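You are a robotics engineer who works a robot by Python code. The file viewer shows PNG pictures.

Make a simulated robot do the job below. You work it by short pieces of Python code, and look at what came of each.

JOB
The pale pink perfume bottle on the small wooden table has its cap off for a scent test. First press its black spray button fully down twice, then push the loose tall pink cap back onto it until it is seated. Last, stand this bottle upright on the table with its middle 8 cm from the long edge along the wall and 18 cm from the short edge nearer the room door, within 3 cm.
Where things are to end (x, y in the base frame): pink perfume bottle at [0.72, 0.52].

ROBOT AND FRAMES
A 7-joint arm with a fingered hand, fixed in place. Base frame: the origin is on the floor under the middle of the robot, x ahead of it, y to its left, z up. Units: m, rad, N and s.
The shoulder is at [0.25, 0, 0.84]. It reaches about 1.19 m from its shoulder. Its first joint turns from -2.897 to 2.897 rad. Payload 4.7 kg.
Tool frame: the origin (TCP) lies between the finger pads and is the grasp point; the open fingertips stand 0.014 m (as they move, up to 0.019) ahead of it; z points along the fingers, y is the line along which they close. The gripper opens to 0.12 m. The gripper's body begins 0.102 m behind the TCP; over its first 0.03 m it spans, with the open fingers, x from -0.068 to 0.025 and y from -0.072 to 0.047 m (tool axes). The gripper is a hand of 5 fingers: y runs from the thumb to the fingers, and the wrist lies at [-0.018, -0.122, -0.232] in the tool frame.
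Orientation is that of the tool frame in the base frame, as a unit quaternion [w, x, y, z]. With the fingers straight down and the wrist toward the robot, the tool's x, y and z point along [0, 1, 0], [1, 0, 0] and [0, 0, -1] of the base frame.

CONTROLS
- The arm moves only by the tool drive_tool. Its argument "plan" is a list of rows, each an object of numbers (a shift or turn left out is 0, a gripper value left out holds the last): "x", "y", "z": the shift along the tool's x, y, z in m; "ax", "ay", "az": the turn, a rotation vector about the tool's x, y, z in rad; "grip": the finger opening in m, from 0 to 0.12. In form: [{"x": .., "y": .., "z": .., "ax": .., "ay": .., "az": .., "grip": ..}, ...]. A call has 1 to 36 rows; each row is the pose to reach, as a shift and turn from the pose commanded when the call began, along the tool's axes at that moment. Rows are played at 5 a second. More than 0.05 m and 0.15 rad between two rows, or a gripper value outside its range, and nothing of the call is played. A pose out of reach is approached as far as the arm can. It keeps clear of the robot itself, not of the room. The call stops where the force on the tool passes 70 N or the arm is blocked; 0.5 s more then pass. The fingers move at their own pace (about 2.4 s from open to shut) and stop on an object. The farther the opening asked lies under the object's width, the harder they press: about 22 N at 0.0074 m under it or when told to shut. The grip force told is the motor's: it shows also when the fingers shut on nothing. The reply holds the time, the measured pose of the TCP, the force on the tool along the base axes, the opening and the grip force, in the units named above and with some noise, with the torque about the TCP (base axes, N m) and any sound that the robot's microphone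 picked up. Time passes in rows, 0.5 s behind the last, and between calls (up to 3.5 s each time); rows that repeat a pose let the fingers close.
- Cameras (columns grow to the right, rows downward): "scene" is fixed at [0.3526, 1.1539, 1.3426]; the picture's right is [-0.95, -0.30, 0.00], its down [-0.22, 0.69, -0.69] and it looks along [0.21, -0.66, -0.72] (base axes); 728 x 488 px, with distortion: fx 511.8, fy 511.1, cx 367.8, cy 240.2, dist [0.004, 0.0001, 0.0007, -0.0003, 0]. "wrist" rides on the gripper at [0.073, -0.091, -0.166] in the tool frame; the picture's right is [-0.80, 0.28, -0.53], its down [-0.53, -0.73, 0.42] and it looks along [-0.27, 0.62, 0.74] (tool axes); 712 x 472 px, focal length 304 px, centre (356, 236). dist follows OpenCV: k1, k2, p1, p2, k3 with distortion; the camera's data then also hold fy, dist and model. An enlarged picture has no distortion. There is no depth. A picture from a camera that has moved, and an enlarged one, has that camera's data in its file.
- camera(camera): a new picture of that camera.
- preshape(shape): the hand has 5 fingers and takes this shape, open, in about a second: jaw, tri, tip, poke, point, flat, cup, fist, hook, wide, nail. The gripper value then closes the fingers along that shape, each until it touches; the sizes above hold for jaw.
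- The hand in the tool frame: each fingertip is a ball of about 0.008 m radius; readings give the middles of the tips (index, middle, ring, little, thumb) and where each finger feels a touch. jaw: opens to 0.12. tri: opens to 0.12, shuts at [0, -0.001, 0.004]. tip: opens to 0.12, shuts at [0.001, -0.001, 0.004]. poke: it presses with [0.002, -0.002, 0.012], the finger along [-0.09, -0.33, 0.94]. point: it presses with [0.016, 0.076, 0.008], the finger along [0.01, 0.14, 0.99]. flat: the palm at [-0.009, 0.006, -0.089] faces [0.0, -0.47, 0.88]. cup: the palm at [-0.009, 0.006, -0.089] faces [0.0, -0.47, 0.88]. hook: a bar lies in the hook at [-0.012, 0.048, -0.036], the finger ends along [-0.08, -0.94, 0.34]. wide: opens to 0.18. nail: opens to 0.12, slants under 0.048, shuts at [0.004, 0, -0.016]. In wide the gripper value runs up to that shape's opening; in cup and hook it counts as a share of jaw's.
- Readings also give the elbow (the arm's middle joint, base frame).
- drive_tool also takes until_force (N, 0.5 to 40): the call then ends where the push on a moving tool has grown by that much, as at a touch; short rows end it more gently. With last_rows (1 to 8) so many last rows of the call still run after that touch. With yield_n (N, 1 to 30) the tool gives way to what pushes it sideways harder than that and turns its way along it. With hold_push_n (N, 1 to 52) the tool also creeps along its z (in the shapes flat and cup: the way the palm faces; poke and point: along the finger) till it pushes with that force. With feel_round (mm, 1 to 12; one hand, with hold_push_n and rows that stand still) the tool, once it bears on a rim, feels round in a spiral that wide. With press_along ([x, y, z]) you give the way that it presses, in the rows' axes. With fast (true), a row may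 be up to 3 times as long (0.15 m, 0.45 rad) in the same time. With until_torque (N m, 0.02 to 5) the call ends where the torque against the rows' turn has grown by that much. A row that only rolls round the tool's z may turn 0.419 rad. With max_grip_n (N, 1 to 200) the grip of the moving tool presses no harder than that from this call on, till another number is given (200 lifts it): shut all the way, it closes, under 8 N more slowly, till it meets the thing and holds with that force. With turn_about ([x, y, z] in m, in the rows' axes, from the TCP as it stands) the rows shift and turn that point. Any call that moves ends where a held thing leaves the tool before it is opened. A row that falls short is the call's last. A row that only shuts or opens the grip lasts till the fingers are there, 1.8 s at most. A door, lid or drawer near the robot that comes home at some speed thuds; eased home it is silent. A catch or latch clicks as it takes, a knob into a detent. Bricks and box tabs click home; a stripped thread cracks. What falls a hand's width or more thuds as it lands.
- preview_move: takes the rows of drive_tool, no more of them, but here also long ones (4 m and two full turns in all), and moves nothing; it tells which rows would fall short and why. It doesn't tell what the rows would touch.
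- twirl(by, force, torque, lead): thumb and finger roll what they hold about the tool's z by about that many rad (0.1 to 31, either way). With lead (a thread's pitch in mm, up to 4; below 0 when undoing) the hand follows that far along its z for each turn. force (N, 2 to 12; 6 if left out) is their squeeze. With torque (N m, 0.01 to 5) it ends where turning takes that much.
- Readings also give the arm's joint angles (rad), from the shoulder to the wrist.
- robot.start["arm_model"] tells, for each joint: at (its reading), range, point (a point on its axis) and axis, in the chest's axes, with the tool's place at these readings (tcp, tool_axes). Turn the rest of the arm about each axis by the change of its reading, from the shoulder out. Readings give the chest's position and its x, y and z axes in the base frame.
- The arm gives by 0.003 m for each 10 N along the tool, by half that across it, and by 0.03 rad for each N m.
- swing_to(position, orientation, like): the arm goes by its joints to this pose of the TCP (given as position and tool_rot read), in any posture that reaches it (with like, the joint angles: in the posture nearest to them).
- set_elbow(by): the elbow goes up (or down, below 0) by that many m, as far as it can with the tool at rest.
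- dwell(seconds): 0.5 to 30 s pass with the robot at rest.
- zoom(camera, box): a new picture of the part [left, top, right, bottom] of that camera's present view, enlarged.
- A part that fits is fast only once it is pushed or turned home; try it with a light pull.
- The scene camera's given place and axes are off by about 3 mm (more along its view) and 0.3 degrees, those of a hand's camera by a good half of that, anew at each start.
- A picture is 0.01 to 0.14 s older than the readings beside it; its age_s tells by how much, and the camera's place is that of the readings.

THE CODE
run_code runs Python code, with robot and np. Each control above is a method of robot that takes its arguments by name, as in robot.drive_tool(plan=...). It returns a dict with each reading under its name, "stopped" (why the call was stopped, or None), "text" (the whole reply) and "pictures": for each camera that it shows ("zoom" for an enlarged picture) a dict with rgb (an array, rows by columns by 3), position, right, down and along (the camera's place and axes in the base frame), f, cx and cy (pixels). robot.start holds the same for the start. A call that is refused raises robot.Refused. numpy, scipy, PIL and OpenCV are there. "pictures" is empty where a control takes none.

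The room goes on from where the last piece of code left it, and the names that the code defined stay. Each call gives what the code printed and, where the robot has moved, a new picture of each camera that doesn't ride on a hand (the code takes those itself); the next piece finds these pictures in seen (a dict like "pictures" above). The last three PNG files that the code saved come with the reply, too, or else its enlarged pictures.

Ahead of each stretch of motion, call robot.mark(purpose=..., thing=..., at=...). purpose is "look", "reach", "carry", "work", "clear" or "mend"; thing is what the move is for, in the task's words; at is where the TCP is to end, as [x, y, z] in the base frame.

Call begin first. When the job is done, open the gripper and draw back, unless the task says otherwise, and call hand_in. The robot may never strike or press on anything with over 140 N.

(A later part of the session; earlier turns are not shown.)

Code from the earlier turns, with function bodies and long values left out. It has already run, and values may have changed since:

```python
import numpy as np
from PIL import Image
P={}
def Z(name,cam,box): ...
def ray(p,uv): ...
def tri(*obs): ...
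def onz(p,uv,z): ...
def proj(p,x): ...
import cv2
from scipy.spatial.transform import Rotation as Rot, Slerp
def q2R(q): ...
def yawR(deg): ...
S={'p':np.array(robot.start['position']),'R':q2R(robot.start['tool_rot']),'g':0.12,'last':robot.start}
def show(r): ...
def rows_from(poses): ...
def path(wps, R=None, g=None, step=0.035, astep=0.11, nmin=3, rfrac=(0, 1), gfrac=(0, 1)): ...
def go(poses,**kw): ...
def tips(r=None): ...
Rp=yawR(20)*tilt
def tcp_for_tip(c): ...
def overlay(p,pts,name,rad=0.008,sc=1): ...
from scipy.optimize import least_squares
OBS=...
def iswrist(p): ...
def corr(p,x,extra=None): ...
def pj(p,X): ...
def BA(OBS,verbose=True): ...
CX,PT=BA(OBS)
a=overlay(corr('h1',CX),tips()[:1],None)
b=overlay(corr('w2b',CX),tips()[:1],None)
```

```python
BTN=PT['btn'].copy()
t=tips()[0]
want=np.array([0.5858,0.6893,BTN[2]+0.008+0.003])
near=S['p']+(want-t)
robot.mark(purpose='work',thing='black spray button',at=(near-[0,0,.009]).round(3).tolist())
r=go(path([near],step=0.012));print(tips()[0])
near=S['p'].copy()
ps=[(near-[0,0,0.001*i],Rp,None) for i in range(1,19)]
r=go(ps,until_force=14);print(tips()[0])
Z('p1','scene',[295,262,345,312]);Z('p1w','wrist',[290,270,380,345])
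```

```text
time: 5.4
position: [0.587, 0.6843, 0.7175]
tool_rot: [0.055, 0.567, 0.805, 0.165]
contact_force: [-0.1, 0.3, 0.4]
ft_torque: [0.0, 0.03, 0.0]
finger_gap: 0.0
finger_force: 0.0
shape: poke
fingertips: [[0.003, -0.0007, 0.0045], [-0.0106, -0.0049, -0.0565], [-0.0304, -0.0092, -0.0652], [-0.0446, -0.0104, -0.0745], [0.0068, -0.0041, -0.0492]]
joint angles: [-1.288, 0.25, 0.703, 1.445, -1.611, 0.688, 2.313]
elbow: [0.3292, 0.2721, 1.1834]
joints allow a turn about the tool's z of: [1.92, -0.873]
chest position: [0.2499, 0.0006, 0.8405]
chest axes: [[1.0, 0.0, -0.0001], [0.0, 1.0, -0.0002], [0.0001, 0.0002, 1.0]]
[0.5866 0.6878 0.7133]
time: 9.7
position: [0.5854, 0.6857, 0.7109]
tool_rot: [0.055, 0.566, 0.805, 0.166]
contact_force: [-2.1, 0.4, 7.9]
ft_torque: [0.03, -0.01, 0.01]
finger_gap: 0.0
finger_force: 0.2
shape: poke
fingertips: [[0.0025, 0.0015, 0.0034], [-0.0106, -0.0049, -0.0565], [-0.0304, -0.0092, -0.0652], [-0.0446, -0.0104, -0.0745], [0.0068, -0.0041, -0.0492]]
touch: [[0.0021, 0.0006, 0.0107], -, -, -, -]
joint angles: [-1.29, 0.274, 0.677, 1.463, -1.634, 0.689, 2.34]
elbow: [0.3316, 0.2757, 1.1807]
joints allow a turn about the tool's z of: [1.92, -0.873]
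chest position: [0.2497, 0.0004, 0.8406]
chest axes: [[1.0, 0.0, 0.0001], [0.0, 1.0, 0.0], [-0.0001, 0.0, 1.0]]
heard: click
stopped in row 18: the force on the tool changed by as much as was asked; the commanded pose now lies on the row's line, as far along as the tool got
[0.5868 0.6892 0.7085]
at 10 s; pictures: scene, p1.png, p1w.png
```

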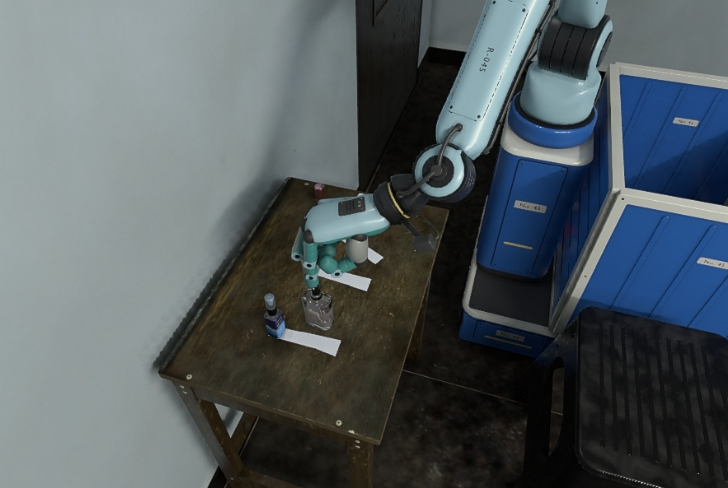

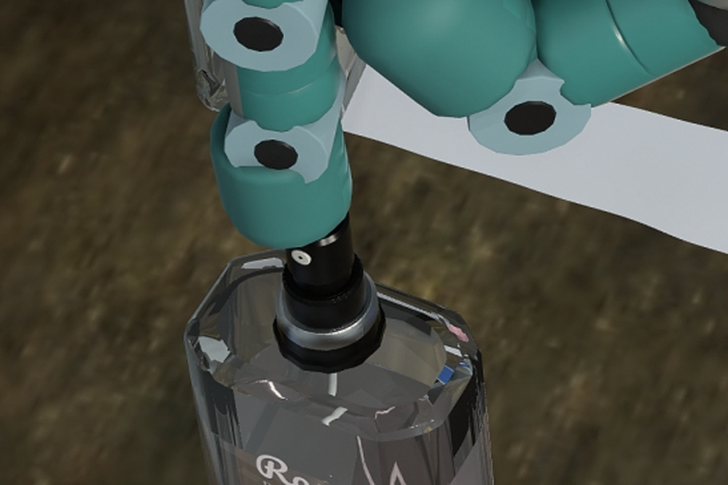

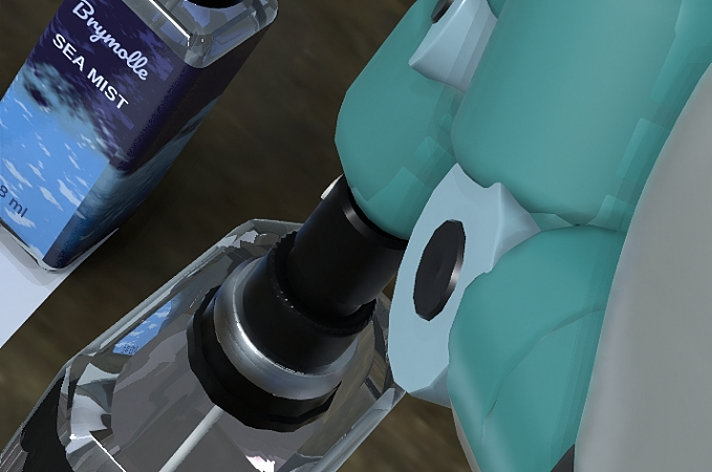

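```python
def z_at(pn,uv,xy):
    p=corr(pn,CX);o,d=ray(p,uv);t=((np.array(xy)-o[:2])@d[:2])/(d[:2]@d[:2]);return (o+t*d).round(4)
noz=BTN[:2]+0.0056*np.array([np.sin(np.radians(6)),np.cos(np.radians(6))])
print('nozzle before',z_at('sb2',(317,209),noz),z_at('s5',(572,77),noz),'now',z_at('p1',(301,257),noz))
print('wrist before',z_at('w2b',(270,269),noz),'now',z_at('p1w',(329,189),noz))
print(S['p'],near)
Z('p1b','scene',[305,278,329,298])
```

```text
nozzle before [0.5871 0.695  0.6998] [0.5871 0.695  0.6996] now [0.5879 0.6954 0.6983]
wrist before [0.587  0.6953 0.6994] now [0.5869 0.6959 0.6979]
[0.5854 0.6857 0.7109] [0.58646358 0.68400197 0.71696358]
at 10 s; pictures: p1b.png
```

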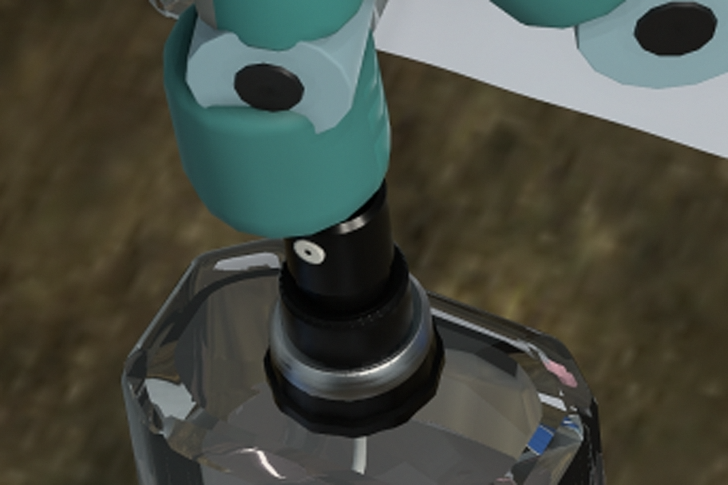

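```python
S['p']=np.array([near[0],near[1],0.7085]);S['R']=Rp
robot.mark(purpose='work',thing='black spray button',at=[.585,.685,.707])
r=go(path([near+[0,0,0.0005]],step=0.005));print(tips()[0])
Z('r1','scene',[305,278,329,298]);Z('r1w','wrist',[290,270,380,345])
```

```text
time: 10.9
position: [0.5874, 0.685, 0.7163]
tool_rot: [0.057, 0.567, 0.805, 0.165]
contact_force: [-0.1, 0.3, -1.1]
ft_torque: [-0.02, 0.01, 0.0]
finger_gap: 0.0
finger_force: 0.0
shape: poke
fingertips: [[0.0025, 0.0015, 0.0034], [-0.0106, -0.0049, -0.0565], [-0.0304, -0.0092, -0.0652], [-0.0446, -0.0104, -0.0745], [0.0068, -0.0041, -0.0492]]
joint angles: [-1.288, 0.267, 0.67, 1.468, -1.621, 0.688, 2.325]
elbow: [0.3282, 0.2749, 1.1831]
joints allow a turn about the tool's z of: [1.92, -0.873]
chest position: [0.2499, 0.0006, 0.8405]
chest axes: [[1.0, 0.0, -0.0001], [0.0, 1.0, -0.0002], [0.0001, 0.0002, 1.0]]
[0.5888 0.6885 0.7138]
at 11 s; pictures: scene, r1.png, r1w.png
```

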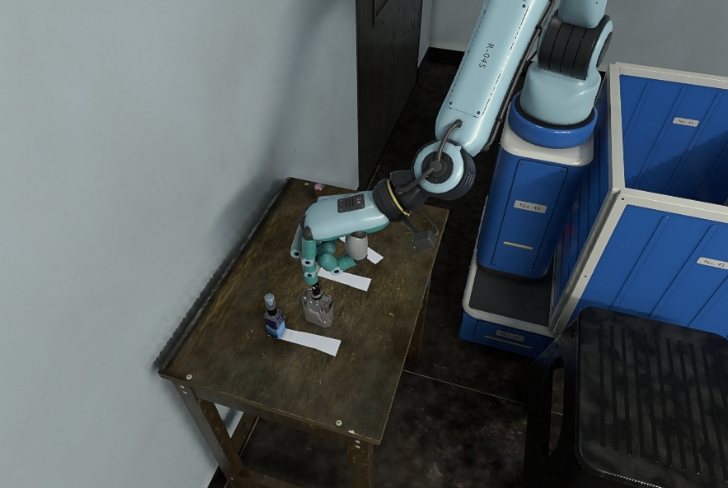

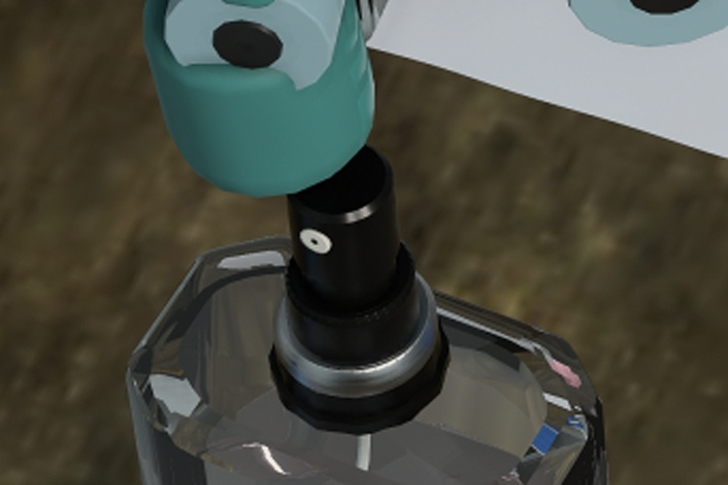

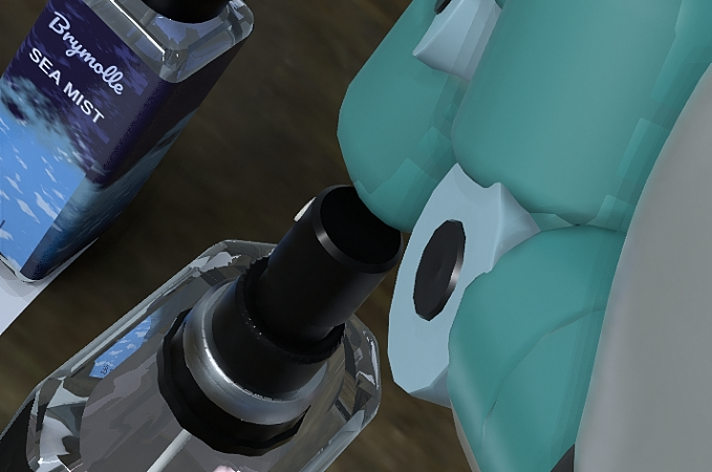

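```python
base=S['p']+np.array([-0.0025,0.0008,0])
ps=[(base-[0,0,d],Rp,None) for d in [0.0005,0.002,0.004,0.006,0.008,0.010,0.012,0.0135,0.0145,0.0145,0.0145]]
r=go(ps);print(tips()[0])
Z('p2','scene',[305,278,329,298]);Z('p2w','wrist',[290,270,380,345])
```

```text
time: 13.3
position: [0.5853, 0.687, 0.71]
tool_rot: [0.057, 0.567, 0.804, 0.169]
contact_force: [-0.8, -0.7, 13.1]
mean force: [-1.21, -1.4, 12.88]
ft_torque: [0.05, -0.07, 0.03]
finger_gap: 0.0
finger_force: 0.0
shape: poke
fingertips: [[0.0031, 0.0007, 0.0035], [-0.0106, -0.0049, -0.0565], [-0.0304, -0.0092, -0.0652], [-0.0446, -0.0104, -0.0745], [0.0068, -0.0041, -0.0492]]
touch: [[0.0, 0.0042, 0.0116], -, -, -, -]
joint angles: [-1.293, 0.272, 0.688, 1.457, -1.641, 0.696, 2.353]
elbow: [0.3283, 0.2774, 1.1772]
joints allow a turn about the tool's z of: [1.92, -0.873]
chest position: [0.2496, 0.0003, 0.8406]
chest axes: [[1.0, 0.0001, 0.0002], [-0.0001, 1.0, 0.0002], [-0.0002, -0.0002, 1.0]]
heard: click
[0.5858 0.6908 0.7073]
at 13 s; pictures: scene, p2.png, p2w.png
```

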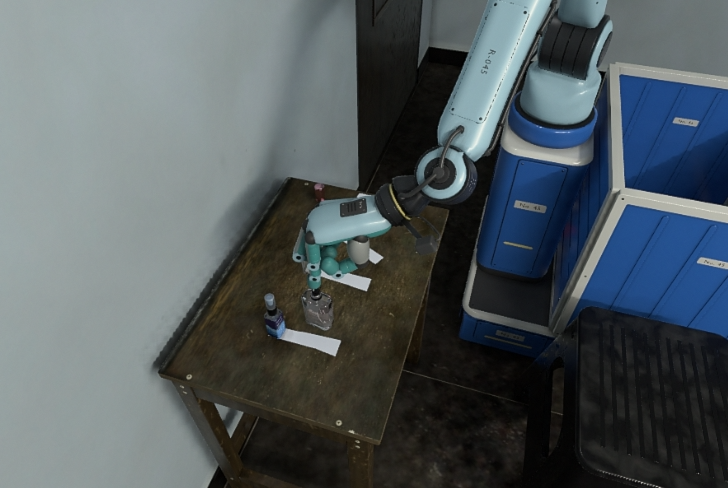

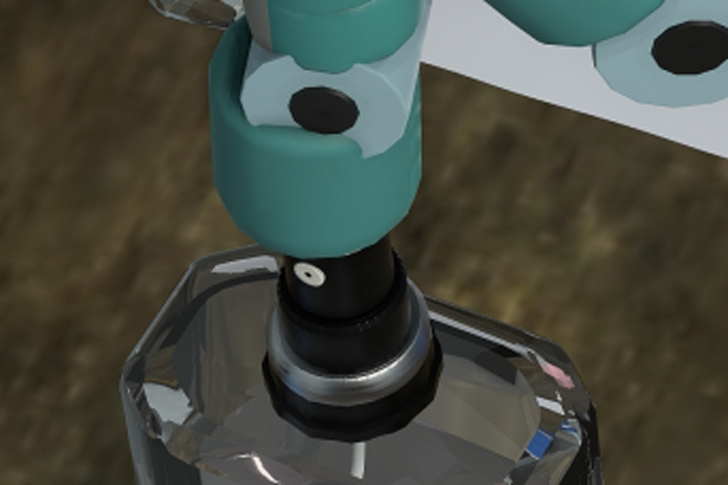

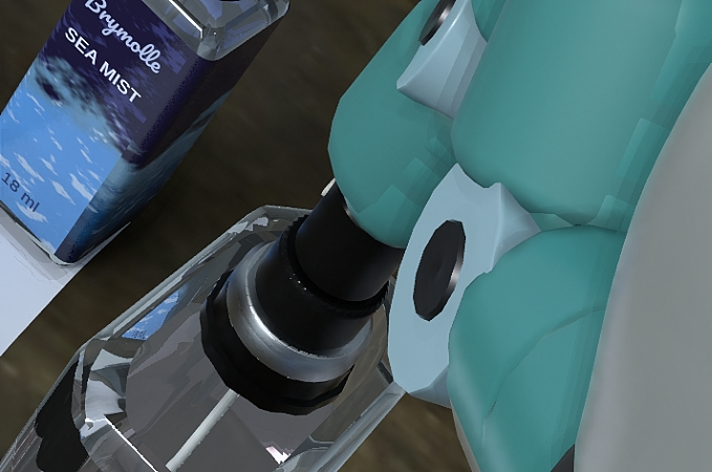

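```python
b=S['p'].copy()
r=go([(b-[0,0,d],Rp,None) for d in [0.0015,0.003,0.003,0.003]]);print(tips()[0])
Z('p3','scene',[305,278,329,298]);Z('p3w','wrist',[290,270,380,345])
```

```text
time: 14.7
position: [0.5847, 0.6881, 0.7088]
tool_rot: [0.056, 0.567, 0.804, 0.17]
contact_force: [0.9, -1.9, 15.7]
mean force: [-1.18, -1.74, 15.96]
ft_torque: [0.05, 0.01, 0.02]
finger_gap: 0.0
finger_force: 0.1
shape: poke
fingertips: [[0.0031, 0.0007, 0.0035], [-0.0106, -0.0049, -0.0565], [-0.0304, -0.0092, -0.0652], [-0.0446, -0.0104, -0.0745], [0.0068, -0.0041, -0.0492]]
touch: [[0.0019, 0.0001, 0.0095], -, -, -, -]
joint angles: [-1.293, 0.274, 0.691, 1.454, -1.644, 0.695, 2.358]
elbow: [0.33, 0.2785, 1.1825]
joints allow a turn about the tool's z of: [1.92, -0.873]
chest position: [0.2497, 0.0002, 0.8406]
chest axes: [[1.0, -0.0001, 0.0002], [0.0001, 1.0, 0.0003], [-0.0002, -0.0003, 1.0]]
[0.5852 0.6919 0.7061]
at 15 s; pictures: scene, p3.png, p3w.png
```

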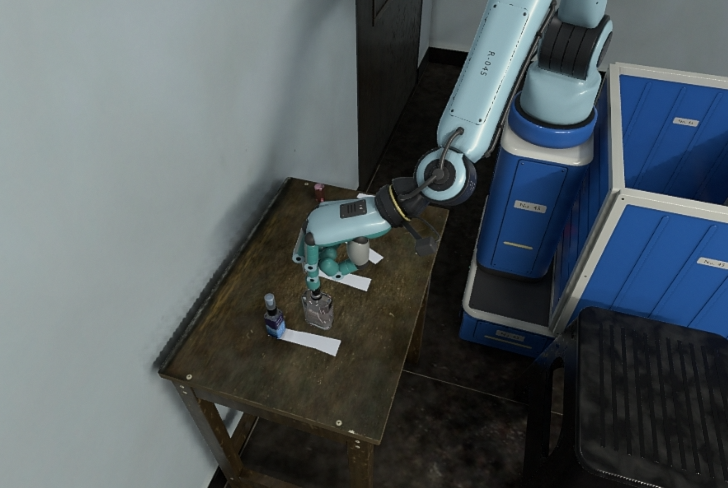

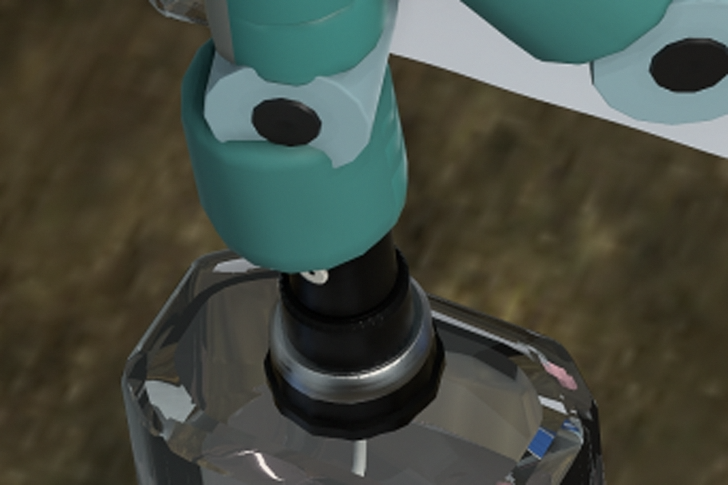

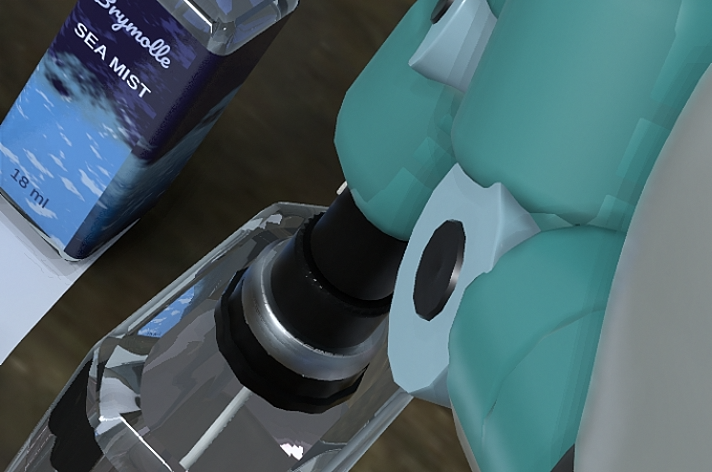

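```python
CAP=PT['cap'].copy()
Rc=yawR(10)
robot.mark(purpose='clear',thing='black spray button',at=[.586,.685,.735])
b=S['p'].copy()
up=[(b+[0,0,d],Rp,None) for d in [0.006,0.015,0.026]]
S0=dict(S);S['p']=up[-1][0]
ps=path([[0.595,0.66,0.775],[0.655,0.47,0.775]],R=Rc,step=0.045,rfrac=(0.1,1));S.update(S0)
print(robot.preview_move(plan=rows_from(up+ps))['text'])
robot.mark(purpose='reach',thing='loose tall pink cap',at=[.70,.39,.628])
r=go(up+ps)
r=robot.preshape(shape='tri');show(r);S['g']=0.12
P['w3']=robot.camera(camera='wrist')['pictures']['wrist'];overlay(corr('w3',CX),list(tips())+[CAP],'w3.png')
```

```text
every row is in reach
fingertips at the last pose, as now bent (base frame): [[0.656, 0.474, 0.77], [0.653, 0.459, 0.83], [0.652, 0.439, 0.839], [0.653, 0.425, 0.848], [0.651, 0.477, 0.823]]
time: 17.6
position: [0.656, 0.4695, 0.7736]
tool_rot: [0.001, 0.641, 0.768, 0.002]
contact_force: [0.5, -0.5, -0.3]
ft_torque: [-0.01, 0.0, -0.02]
finger_gap: 0.0
finger_force: 0.1
shape: poke
fingertips: [[0.0034, -0.0015, 0.003], [-0.0106, -0.0049, -0.0565], [-0.0304, -0.0092, -0.0652], [-0.0446, -0.0104, -0.0745], [0.0068, -0.0041, -0.0492]]
joint angles: [-0.981, 0.058, 0.469, 1.801, -0.984, 0.546, 1.6]
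elbow: [0.3476, 0.1453, 1.2739]
joints allow a turn about the tool's z of: [2.094, -0.524]
chest position: [0.2499, 0.0005, 0.8405]
chest axes: [[1.0, 0.0001, -0.0001], [-0.0001, 1.0, -0.0001], [0.0001, 0.0001, 1.0]]
time: 18.5
position: [0.6562, 0.4695, 0.7735]
tool_rot: [0.001, 0.642, 0.767, 0.003]
contact_force: [-0.4, 0.5, 0.5]
ft_torque: [0.01, 0.01, -0.01]
finger_gap: 0.1102
finger_force: 0.0
shape: tri
fingertips: [[0.0086, 0.066, 0.0045], [-0.0098, 0.0606, 0.0053], [-0.0304, -0.0092, -0.0652], [-0.0445, -0.0102, -0.0739], [0.0012, -0.0649, 0.0041]]
joint angles: [-0.981, 0.058, 0.469, 1.799, -0.986, 0.548, 1.6]
elbow: [0.3472, 0.1436, 1.2729]
chest position: [0.2499, 0.0005, 0.8405]
chest axes: [[1.0, -0.0001, -0.0001], [0.0001, 1.0, -0.0001], [0.0001, 0.0001, 1.0]]
at 19 s; pictures: scene, w3.png
```

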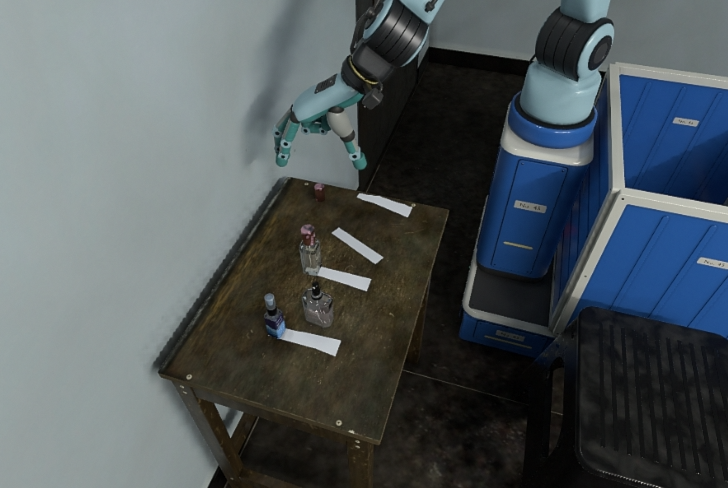

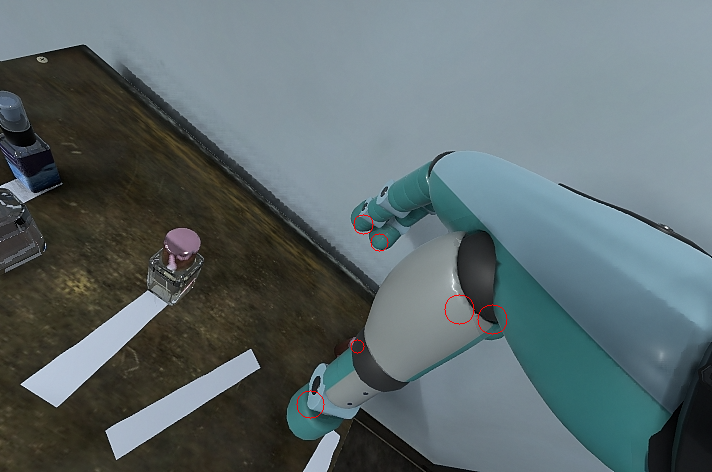

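```python
Z('w3s','wrist',[0,30,105,100])
robot.mark(purpose='reach',thing='loose tall pink cap',at=[.70,.39,.628])
r=go(path([[0.693,0.402,0.715],[CAP[0]-0.001,CAP[1]+0.0005,0.662]],g=0.055,step=0.025,gfrac=(0,0.6)));print(tips())
P['w4']=robot.camera(camera='wrist')['pictures']['wrist'];overlay(corr('w4',CX),list(tips())+[CAP],'w4.png')
Z('w4c','wrist',[270,270,390,360]);Z('c1','scene',[280,150,365,210]);overlay(corr('c1',CX),tips()[[0,1,4]],'c1.png')
```

```text
time: 21.1
position: [0.7008, 0.3918, 0.6586]
tool_rot: [-0.002, 0.644, 0.765, 0.0]
contact_force: [-0.4, -0.4, 0.8]
ft_torque: [0.02, 0.01, 0.05]
finger_gap: 0.0518
finger_force: 0.2
shape: tri
fingertips: [[0.0106, 0.0347, 0.0049], [-0.0103, 0.0342, 0.0056], [-0.0307, -0.0085, -0.0654], [-0.0425, -0.0098, -0.0744], [0.0003, -0.0341, 0.0025]]
joint angles: [-0.813, 0.012, 0.778, 1.751, -1.426, 0.368, 1.953]
elbow: [0.3942, 0.1492, 1.2252]
joints allow a turn about the tool's z of: [2.269, -3.142]
chest position: [0.2499, 0.0005, 0.8405]
chest axes: [[1.0, 0.0, -0.0001], [0.0, 1.0, -0.0001], [0.0001, 0.0001, 1.0]]
[[0.7332 0.4082 0.6536]
 [0.7362 0.3875 0.6529]
 [0.6979 0.3599 0.7239]
 [0.6986 0.3481 0.7329]
 [0.6671 0.3863 0.6562]]
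at 21 s; pictures: scene, w4.png, w4c.png, c1.png
```

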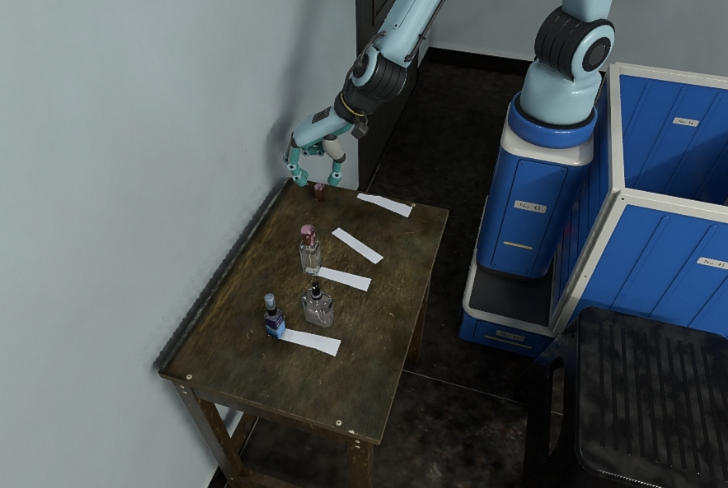

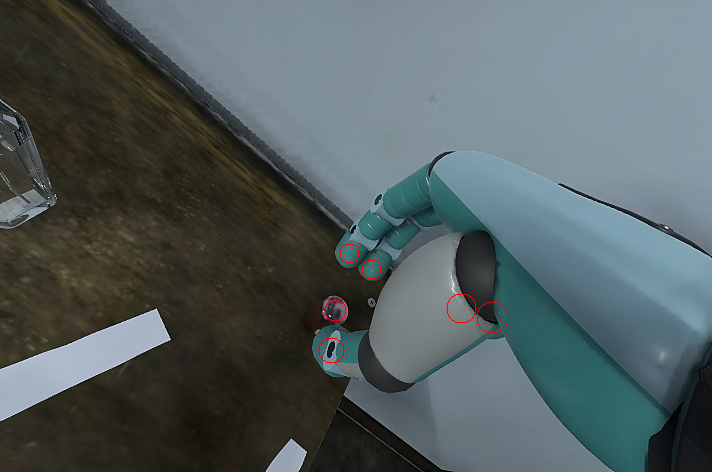

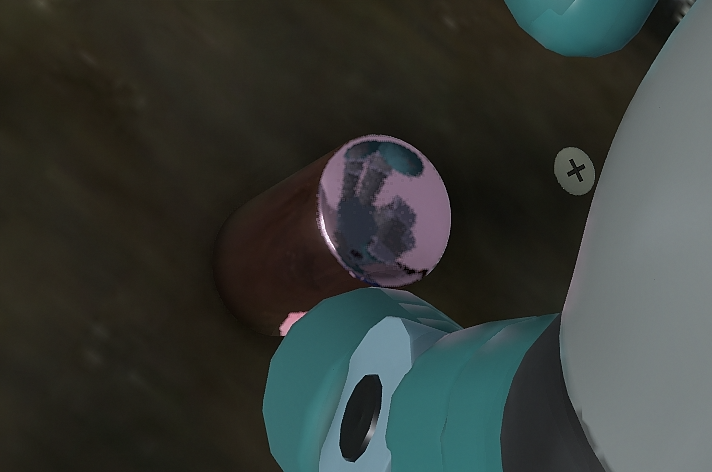

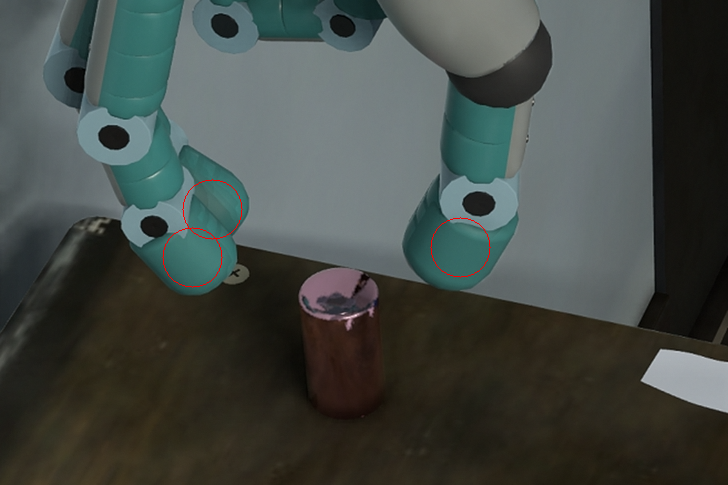

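```python
OBS['cap'].append(('w4c',(384.5,210)));OBS['s1'].append(('w4c',(574.5,171)))
CX,PT=BA(OBS);CAP=PT['cap']
def circ(p,c,r,im,col=(0,255,0),axis=None):
    a=np.linspace(0,2*np.pi,48)
    u=np.array([1.,0,0]);v=np.array([0,1.,0])
    if axis is not None:
        u=np.cross(v,axis);u/=np.linalg.norm(u);v=np.cross(axis,u)
    for t in a:
        q=pj(p,np.array(c)+r*(np.cos(t)*u+np.sin(t)*v));cv2.circle(im,(int(round(q[0])),int(round(q[1]))),1,col,-1)
ims=[]
for n in ['w4c','sc']:
    p=corr(n,CX);im=np.clip(p['rgb'].astype(float)*1.6,0,255).astype(np.uint8)
    circ(p,CAP,.0103,im);circ(p,[CAP[0],CAP[1],PT['s1'][2]-0.0003],.0103,im);ims.append(im[:,:712])
Image.fromarray(np.vstack(ims)).save('o.png');print(S['p'])
```

```text
cost 1.7200660976222883 scene [-0.0008 -0.0011 -0.0007  0.001   0.0018  0.0005] wrist [-0.      0.0009 -0.0004 -0.0004  0.     -0.0019]
btn [0.5863 0.689  0.7034] [0.0014 0.0014 0.0016]
cap [0.7004 0.3899 0.6354] [0.0015 0.0016 0.002 ]
s1 [0.7483 0.3531 0.6007] [0.0015 0.0018 0.0019]
s2 [0.5034 0.3495 0.6007] [0.0015 0.0018 0.0019]
s3 [0.7468 0.8515 0.6007] [0.002  0.0017 0.0019]
s4 [0.4932 0.8512 0.6007] [0.0013 0.0017 0.0019]
blue [0.6478 0.7326 0.7006] [0.0016 0.0015 0.0017]
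[0.69963808 0.39101307 0.662     ]
at 21 s; pictures: o.png
```

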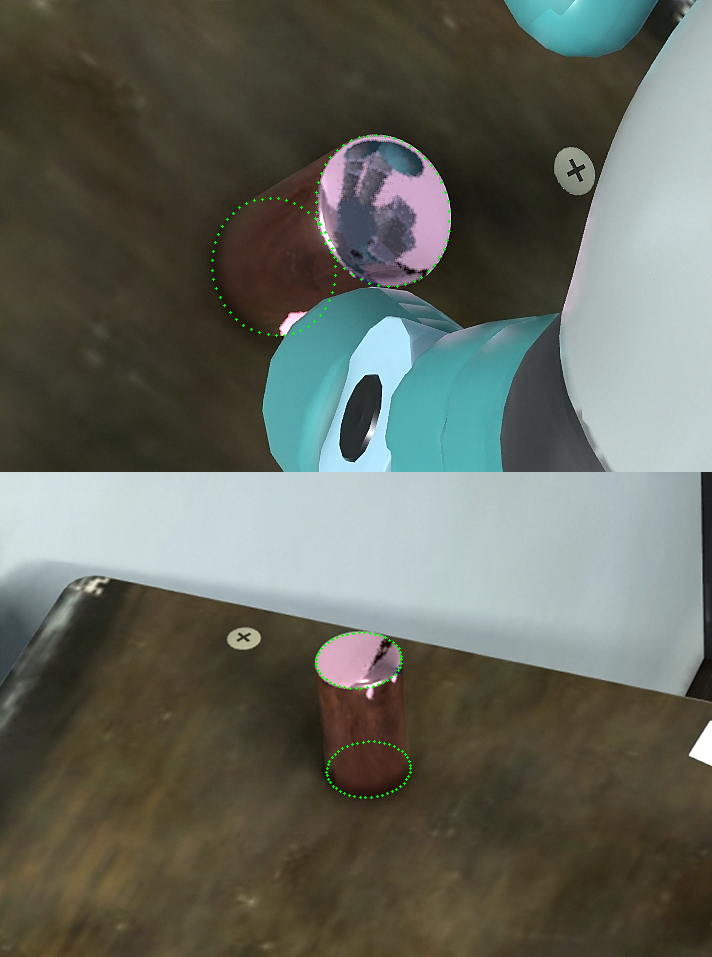

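```python
off=np.array(S['last']['position'])-S['p']
tgt=np.array([0.6994,0.3897,0.6272])-off
r=go(path([tgt],g=0.034,step=0.01));print(tips()[[0,1,4]])
Z('c2','scene',[290,160,350,205]);overlay(corr('c2',CX),tips()[[0,1,4]],'c2.png');Z('w5c','wrist',[280,250,400,340])
```

```text
time: 22.5
position: [0.6989, 0.3902, 0.6295]
tool_rot: [-0.001, 0.643, 0.766, 0.001]
contact_force: [0.0, -0.3, -0.2]
ft_torque: [-0.01, 0.0, -0.02]
finger_gap: 0.0345
finger_force: 0.0
shape: tri
fingertips: [[0.0106, 0.0237, 0.0041], [-0.0093, 0.0251, 0.0039], [-0.03, -0.0079, -0.0675], [-0.0425, -0.0098, -0.0744], [0.0, -0.0226, 0.0032]]
joint angles: [-0.813, -0.005, 0.895, 1.688, -1.517, 0.365, 2.051]
elbow: [0.3973, 0.1569, 1.2049]
joints allow a turn about the tool's z of: [2.269, -3.142]
chest position: [0.2499, 0.0005, 0.8405]
chest axes: [[1.0, 0.0, -0.0001], [0.0, 1.0, -0.0001], [0.0001, 0.0001, 1.0]]
[[0.7204 0.4048 0.6254]
 [0.7252 0.3854 0.6256]
 [0.6766 0.3863 0.6263]]
at 23 s; pictures: scene, c2.png, w5c.png
```

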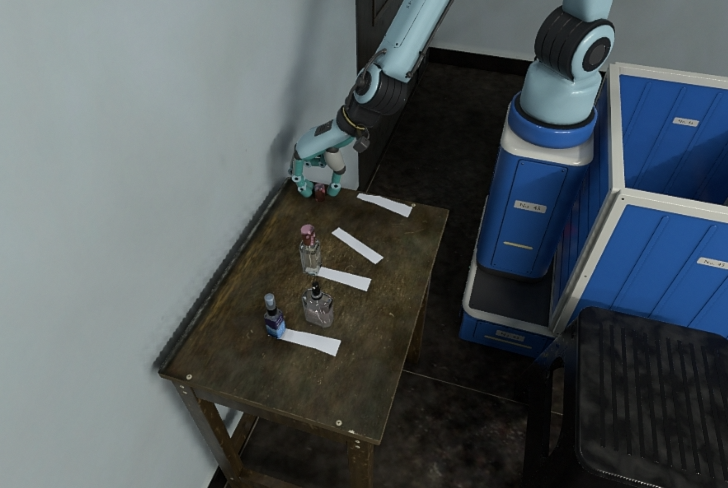

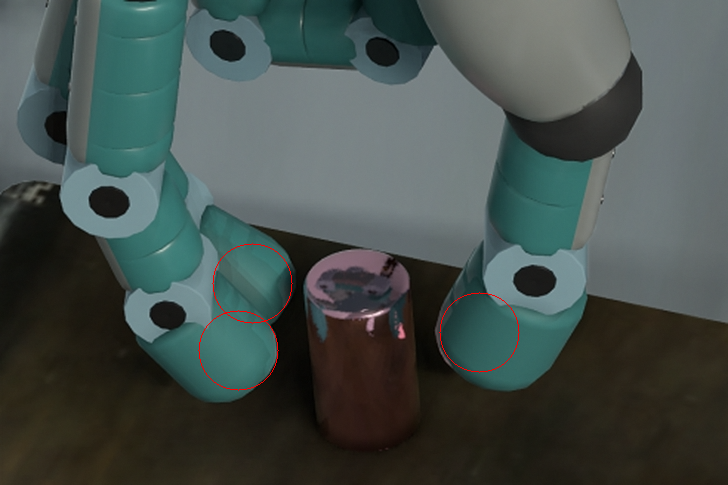

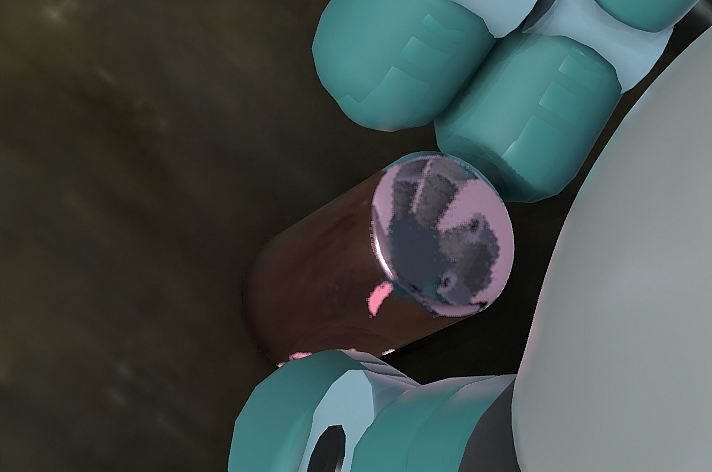

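```python
p=S['p']+[0,-0.0005,-0.0015]
r=go([(p,Rc,0.026),(p,Rc,0.018),(p,Rc,0.008),(p,Rc,0.008),(p,Rc,0.008)],max_grip_n=20);print(tips()[[0,1,4]])
Z('c3','scene',[290,160,350,205]);Z('w6c','wrist',[280,250,400,340])
```

```text
time: 24.6
position: [0.6983, 0.3902, 0.6281]
tool_rot: [-0.001, 0.643, 0.766, 0.001]
contact_force: [-0.2, -0.1, 0.4]
mean force: [0.18, 0.05, 0.09]
ft_torque: [0.01, 0.0, 0.01]
finger_gap: 0.0174
finger_force: 13.5
shape: tri
fingertips: [[0.0108, 0.0152, 0.0045], [-0.0106, 0.0146, 0.0037], [-0.0294, -0.0069, -0.0764], [-0.0428, -0.0082, -0.0818], [0.0006, -0.0157, 0.0014]]
touch: [[0.0068, 0.0094, 0.0044], [-0.0077, 0.0101, 0.0042], -, -, [0.0006, -0.0083, 0.0028]]
joint angles: [-0.812, -0.007, 0.899, 1.684, -1.522, 0.365, 2.054]
elbow: [0.3984, 0.1597, 1.2018]
joints allow a turn about the tool's z of: [2.269, -3.142]
chest position: [0.2499, 0.0005, 0.8405]
chest axes: [[1.0, 0.0, -0.0001], [0.0, 1.0, -0.0001], [0.0001, 0.0001, 1.0]]
[[0.7114 0.4035 0.6236]
 [0.7145 0.3823 0.6244]
 [0.6827 0.3881 0.6267]]
at 25 s; pictures: scene, c3.png, w6c.png
```

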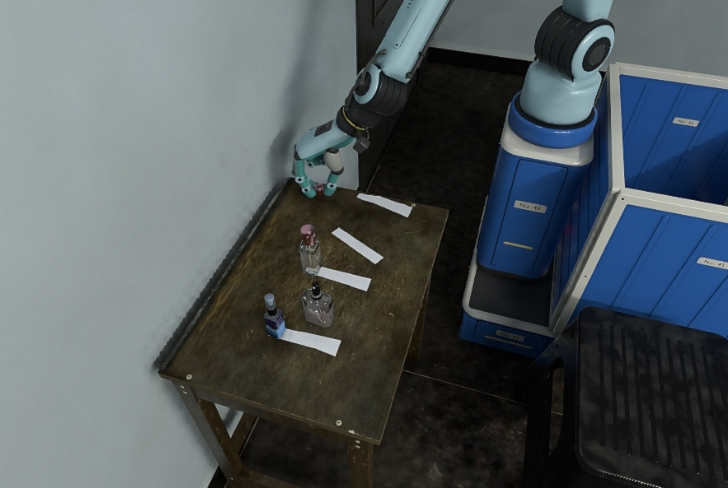

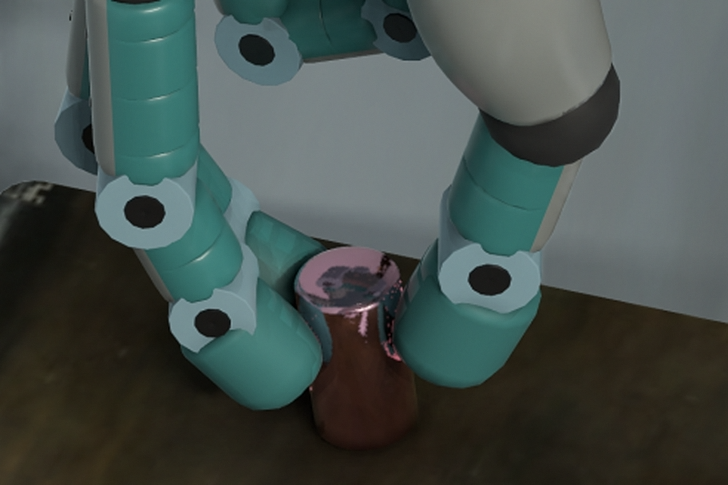

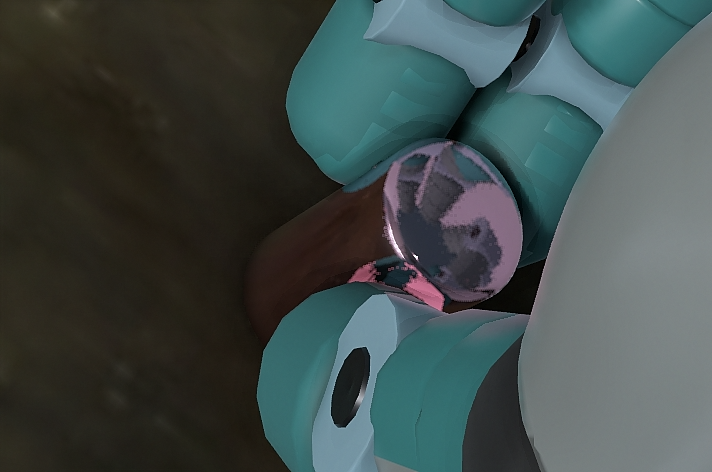

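```python
robot.mark(purpose='carry',thing='loose tall pink cap',at=[.587,.689,.745])
p=S['p'].copy()
r=go(path([p+[-0.002,0.004,0.05],[0.665,0.48,0.765],[0.60,0.655,0.772],[0.586,0.688,0.748]],step=0.045));print(tips()[[0,1,4]])
Z('k1','scene',[285,250,355,310]);Z('k1w','wrist',[275,255,395,355]);Z('k1b','scene',[298,252,334,296])
```

```text
time: 27.7
position: [0.5877, 0.6896, 0.7461]
tool_rot: [0.0, 0.644, 0.765, 0.0]
contact_force: [0.5, 0.2, 0.0]
ft_torque: [-0.03, -0.01, 0.02]
finger_gap: 0.0158
finger_force: 14.5
shape: tri
fingertips: [[0.0105, 0.0152, 0.0035], [-0.0099, 0.0158, 0.0044], [-0.0307, -0.0046, -0.0777], [-0.0438, -0.0061, -0.0837], [0.0005, -0.0157, 0.0032]]
touch: [[0.0071, 0.0106, 0.0045], [-0.0064, 0.0095, 0.0035], -, -, [0.0007, -0.0084, 0.0027]]
joint angles: [-1.246, 0.449, 0.36, 1.388, -0.834, 0.794, 1.63]
elbow: [0.3489, 0.2955, 1.1991]
joints allow a turn about the tool's z of: [1.92, -0.698]
chest position: [0.2499, 0.0006, 0.8405]
chest axes: [[1.0, 0.0, -0.0001], [0.0, 1.0, -0.0002], [0.0001, 0.0002, 1.0]]
[[0.6009 0.7025 0.7426]
 [0.605  0.6825 0.7417]
 [0.5721 0.6874 0.7429]]
at 28 s; pictures: scene, k1.png, k1w.png, k1b.png
```

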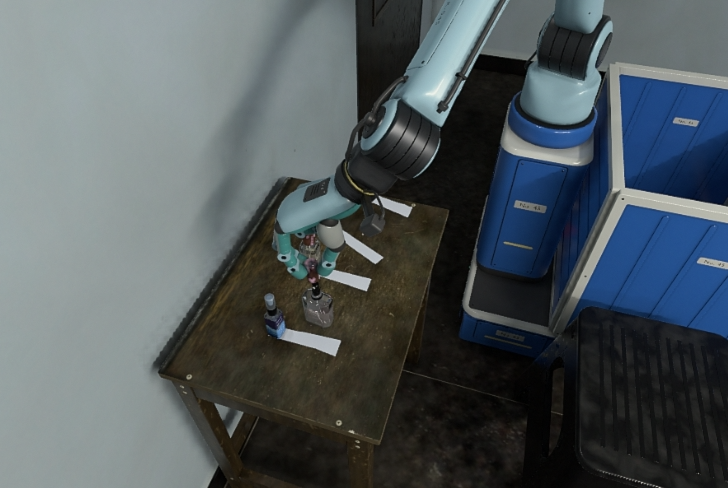

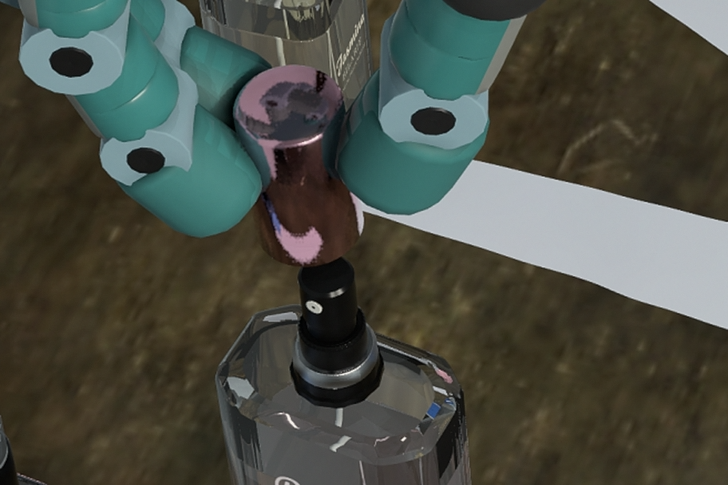

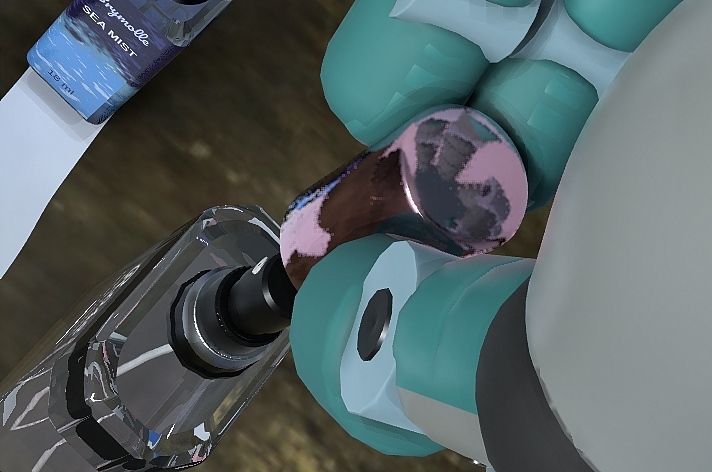

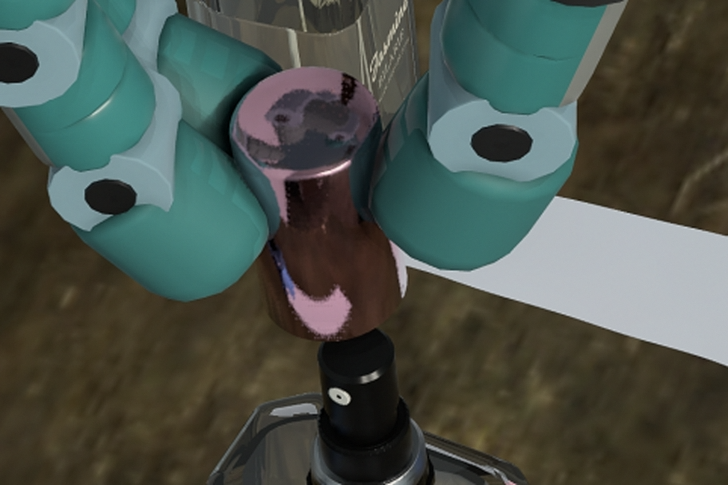

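```python
def circle3(c,r,axis,n=360):
    a=np.linspace(0,2*np.pi,n);u=np.cross([0,1.,0],axis);u/=np.linalg.norm(u);v=np.cross(axis,u)
    return np.array(c)+r*(np.cos(a)[:,None]*u+np.sin(a)[:,None]*v)
def pjs(p,X):
    v=X-p['position'];a=v@p['along'];return np.c_[p['cx']+p['f']*(v@p['right'])/a,p['cy']+p['f']*(v@p['down'])/a]
def sdist(poly,uv):
    # signed distance to closed polyline
    A=poly[:-1];B=poly[1:];d=B-A;t=np.clip(((uv-A)*d).sum(1)/np.maximum((d*d).sum(1),1e-12),0,1);q=A+t[:,None]*d
    e=np.linalg.norm(q-uv,axis=1);i=e.argmin();c=poly.mean(0)
    return e[i]*np.sign(np.linalg.norm(uv-c)-np.linalg.norm(q[i]-c))
def fitcap(obs,x0,r=.0103,h=.035):
    def parts(x):
        ax=np.array([x[3],x[4],1]);ax/=np.linalg.norm(ax);return x[:3],x[:3]-h*ax,ax
    def res(x):
        t,b,ax=parts(x);out=[]
        for n,(tp,bp) in obs.items():
            p=corr(n,CX);T=pjs(p,circle3(t,r,ax));B=pjs(p,circle3(b,r,ax))
            out+=[sdist(T,np.array(u,float)) for u in tp]+[sdist(B,np.array(u,float)) for u in bp]
        return np.array(out)
    s=least_squares(res,x0,x_scale=[.001]*3+[.03]*2,diff_step=None);t,b,ax=parts(s.x)
    print('rms',np.sqrt(np.mean(s.fun**2)).round(2),'top',t.round(4),'bottom',b.round(4),'axis',ax.round(3))
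    return t,b,ax
obs={'k1b':([(306,67),(231,130),(243,98),(270,76),(345,74),(372,95),(381,118)],[(265,300),(275,322),(300,336),(330,340),(365,333),(393,315),(406,290)]),
     'k1w':([(460,104),(490,115),(515,142),(528,185),(520,225),(497,248),(470,256),(430,112)],[(279,238),(283,218),(292,203),(283,265),(293,285)])}
ct,cb,cax=fitcap(obs,np.array([.589,.69,.754,0,0]))
# nozzle and button
print('nozzle',tri((corr('k1b',CX),(339,396)),(corr('k1w',CX),(259,266))))
ims=[]
for n in ['k1','k1w']:
    p=corr(n,CX);im=np.clip(p['rgb'].astype(float)*1.5,0,255).astype(np.uint8)
    circ(p,ct,.0103,im,axis=cax);circ(p,cb,.0103,im,axis=cax)
    for z,rr in [(.7034,.0056),(.6885,.0066),(.6785,.0084),(.673,.0093)]: circ(p,[PT['btn'][0],PT['btn'][1],z],rr,im,(255,255,0))
    ims.append(im[:,:712])
Image.fromarray(np.vstack(ims)).save('o.png')
```

```text
rms 4.37 top [0.5898 0.6887 0.7526] bottom [0.588  0.6899 0.7176] axis [ 0.05  -0.033  0.998]
nozzle (array([0.5868, 0.6943, 0.6983]), [0.001, 0.001])
at 28 s; pictures: o.png
```

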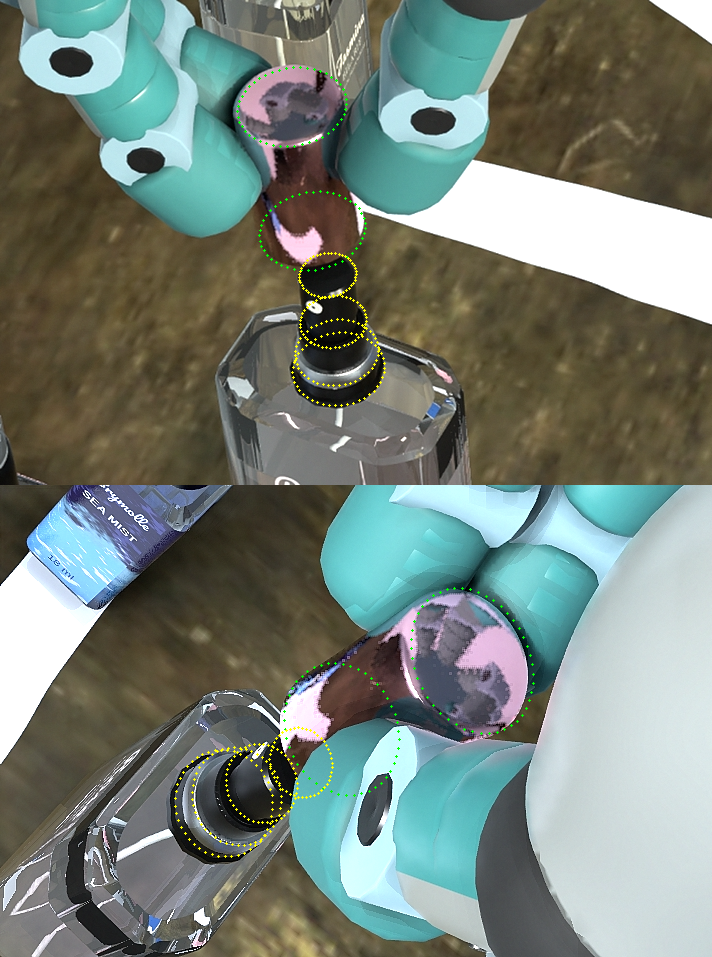

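```python
Z('k1n','scene',[303,280,329,300]);Z('k1wn','wrist',[285,295,335,345])
for n in ['k1n','k1wn']:
    Image.fromarray(np.clip(255*(P[n]['rgb']/255.)**0.6,0,255).astype(np.uint8)).save(n+'.png')
Z('k1wc','wrist',[305,270,375,320]);Image.fromarray(np.clip(255*(P['k1wc']['rgb']/255.)**0.7,0,255).astype(np.uint8)).save('k1wc.png')
```

```text
at 28 s; pictures: k1n.png, k1wn.png, k1wc.png
```

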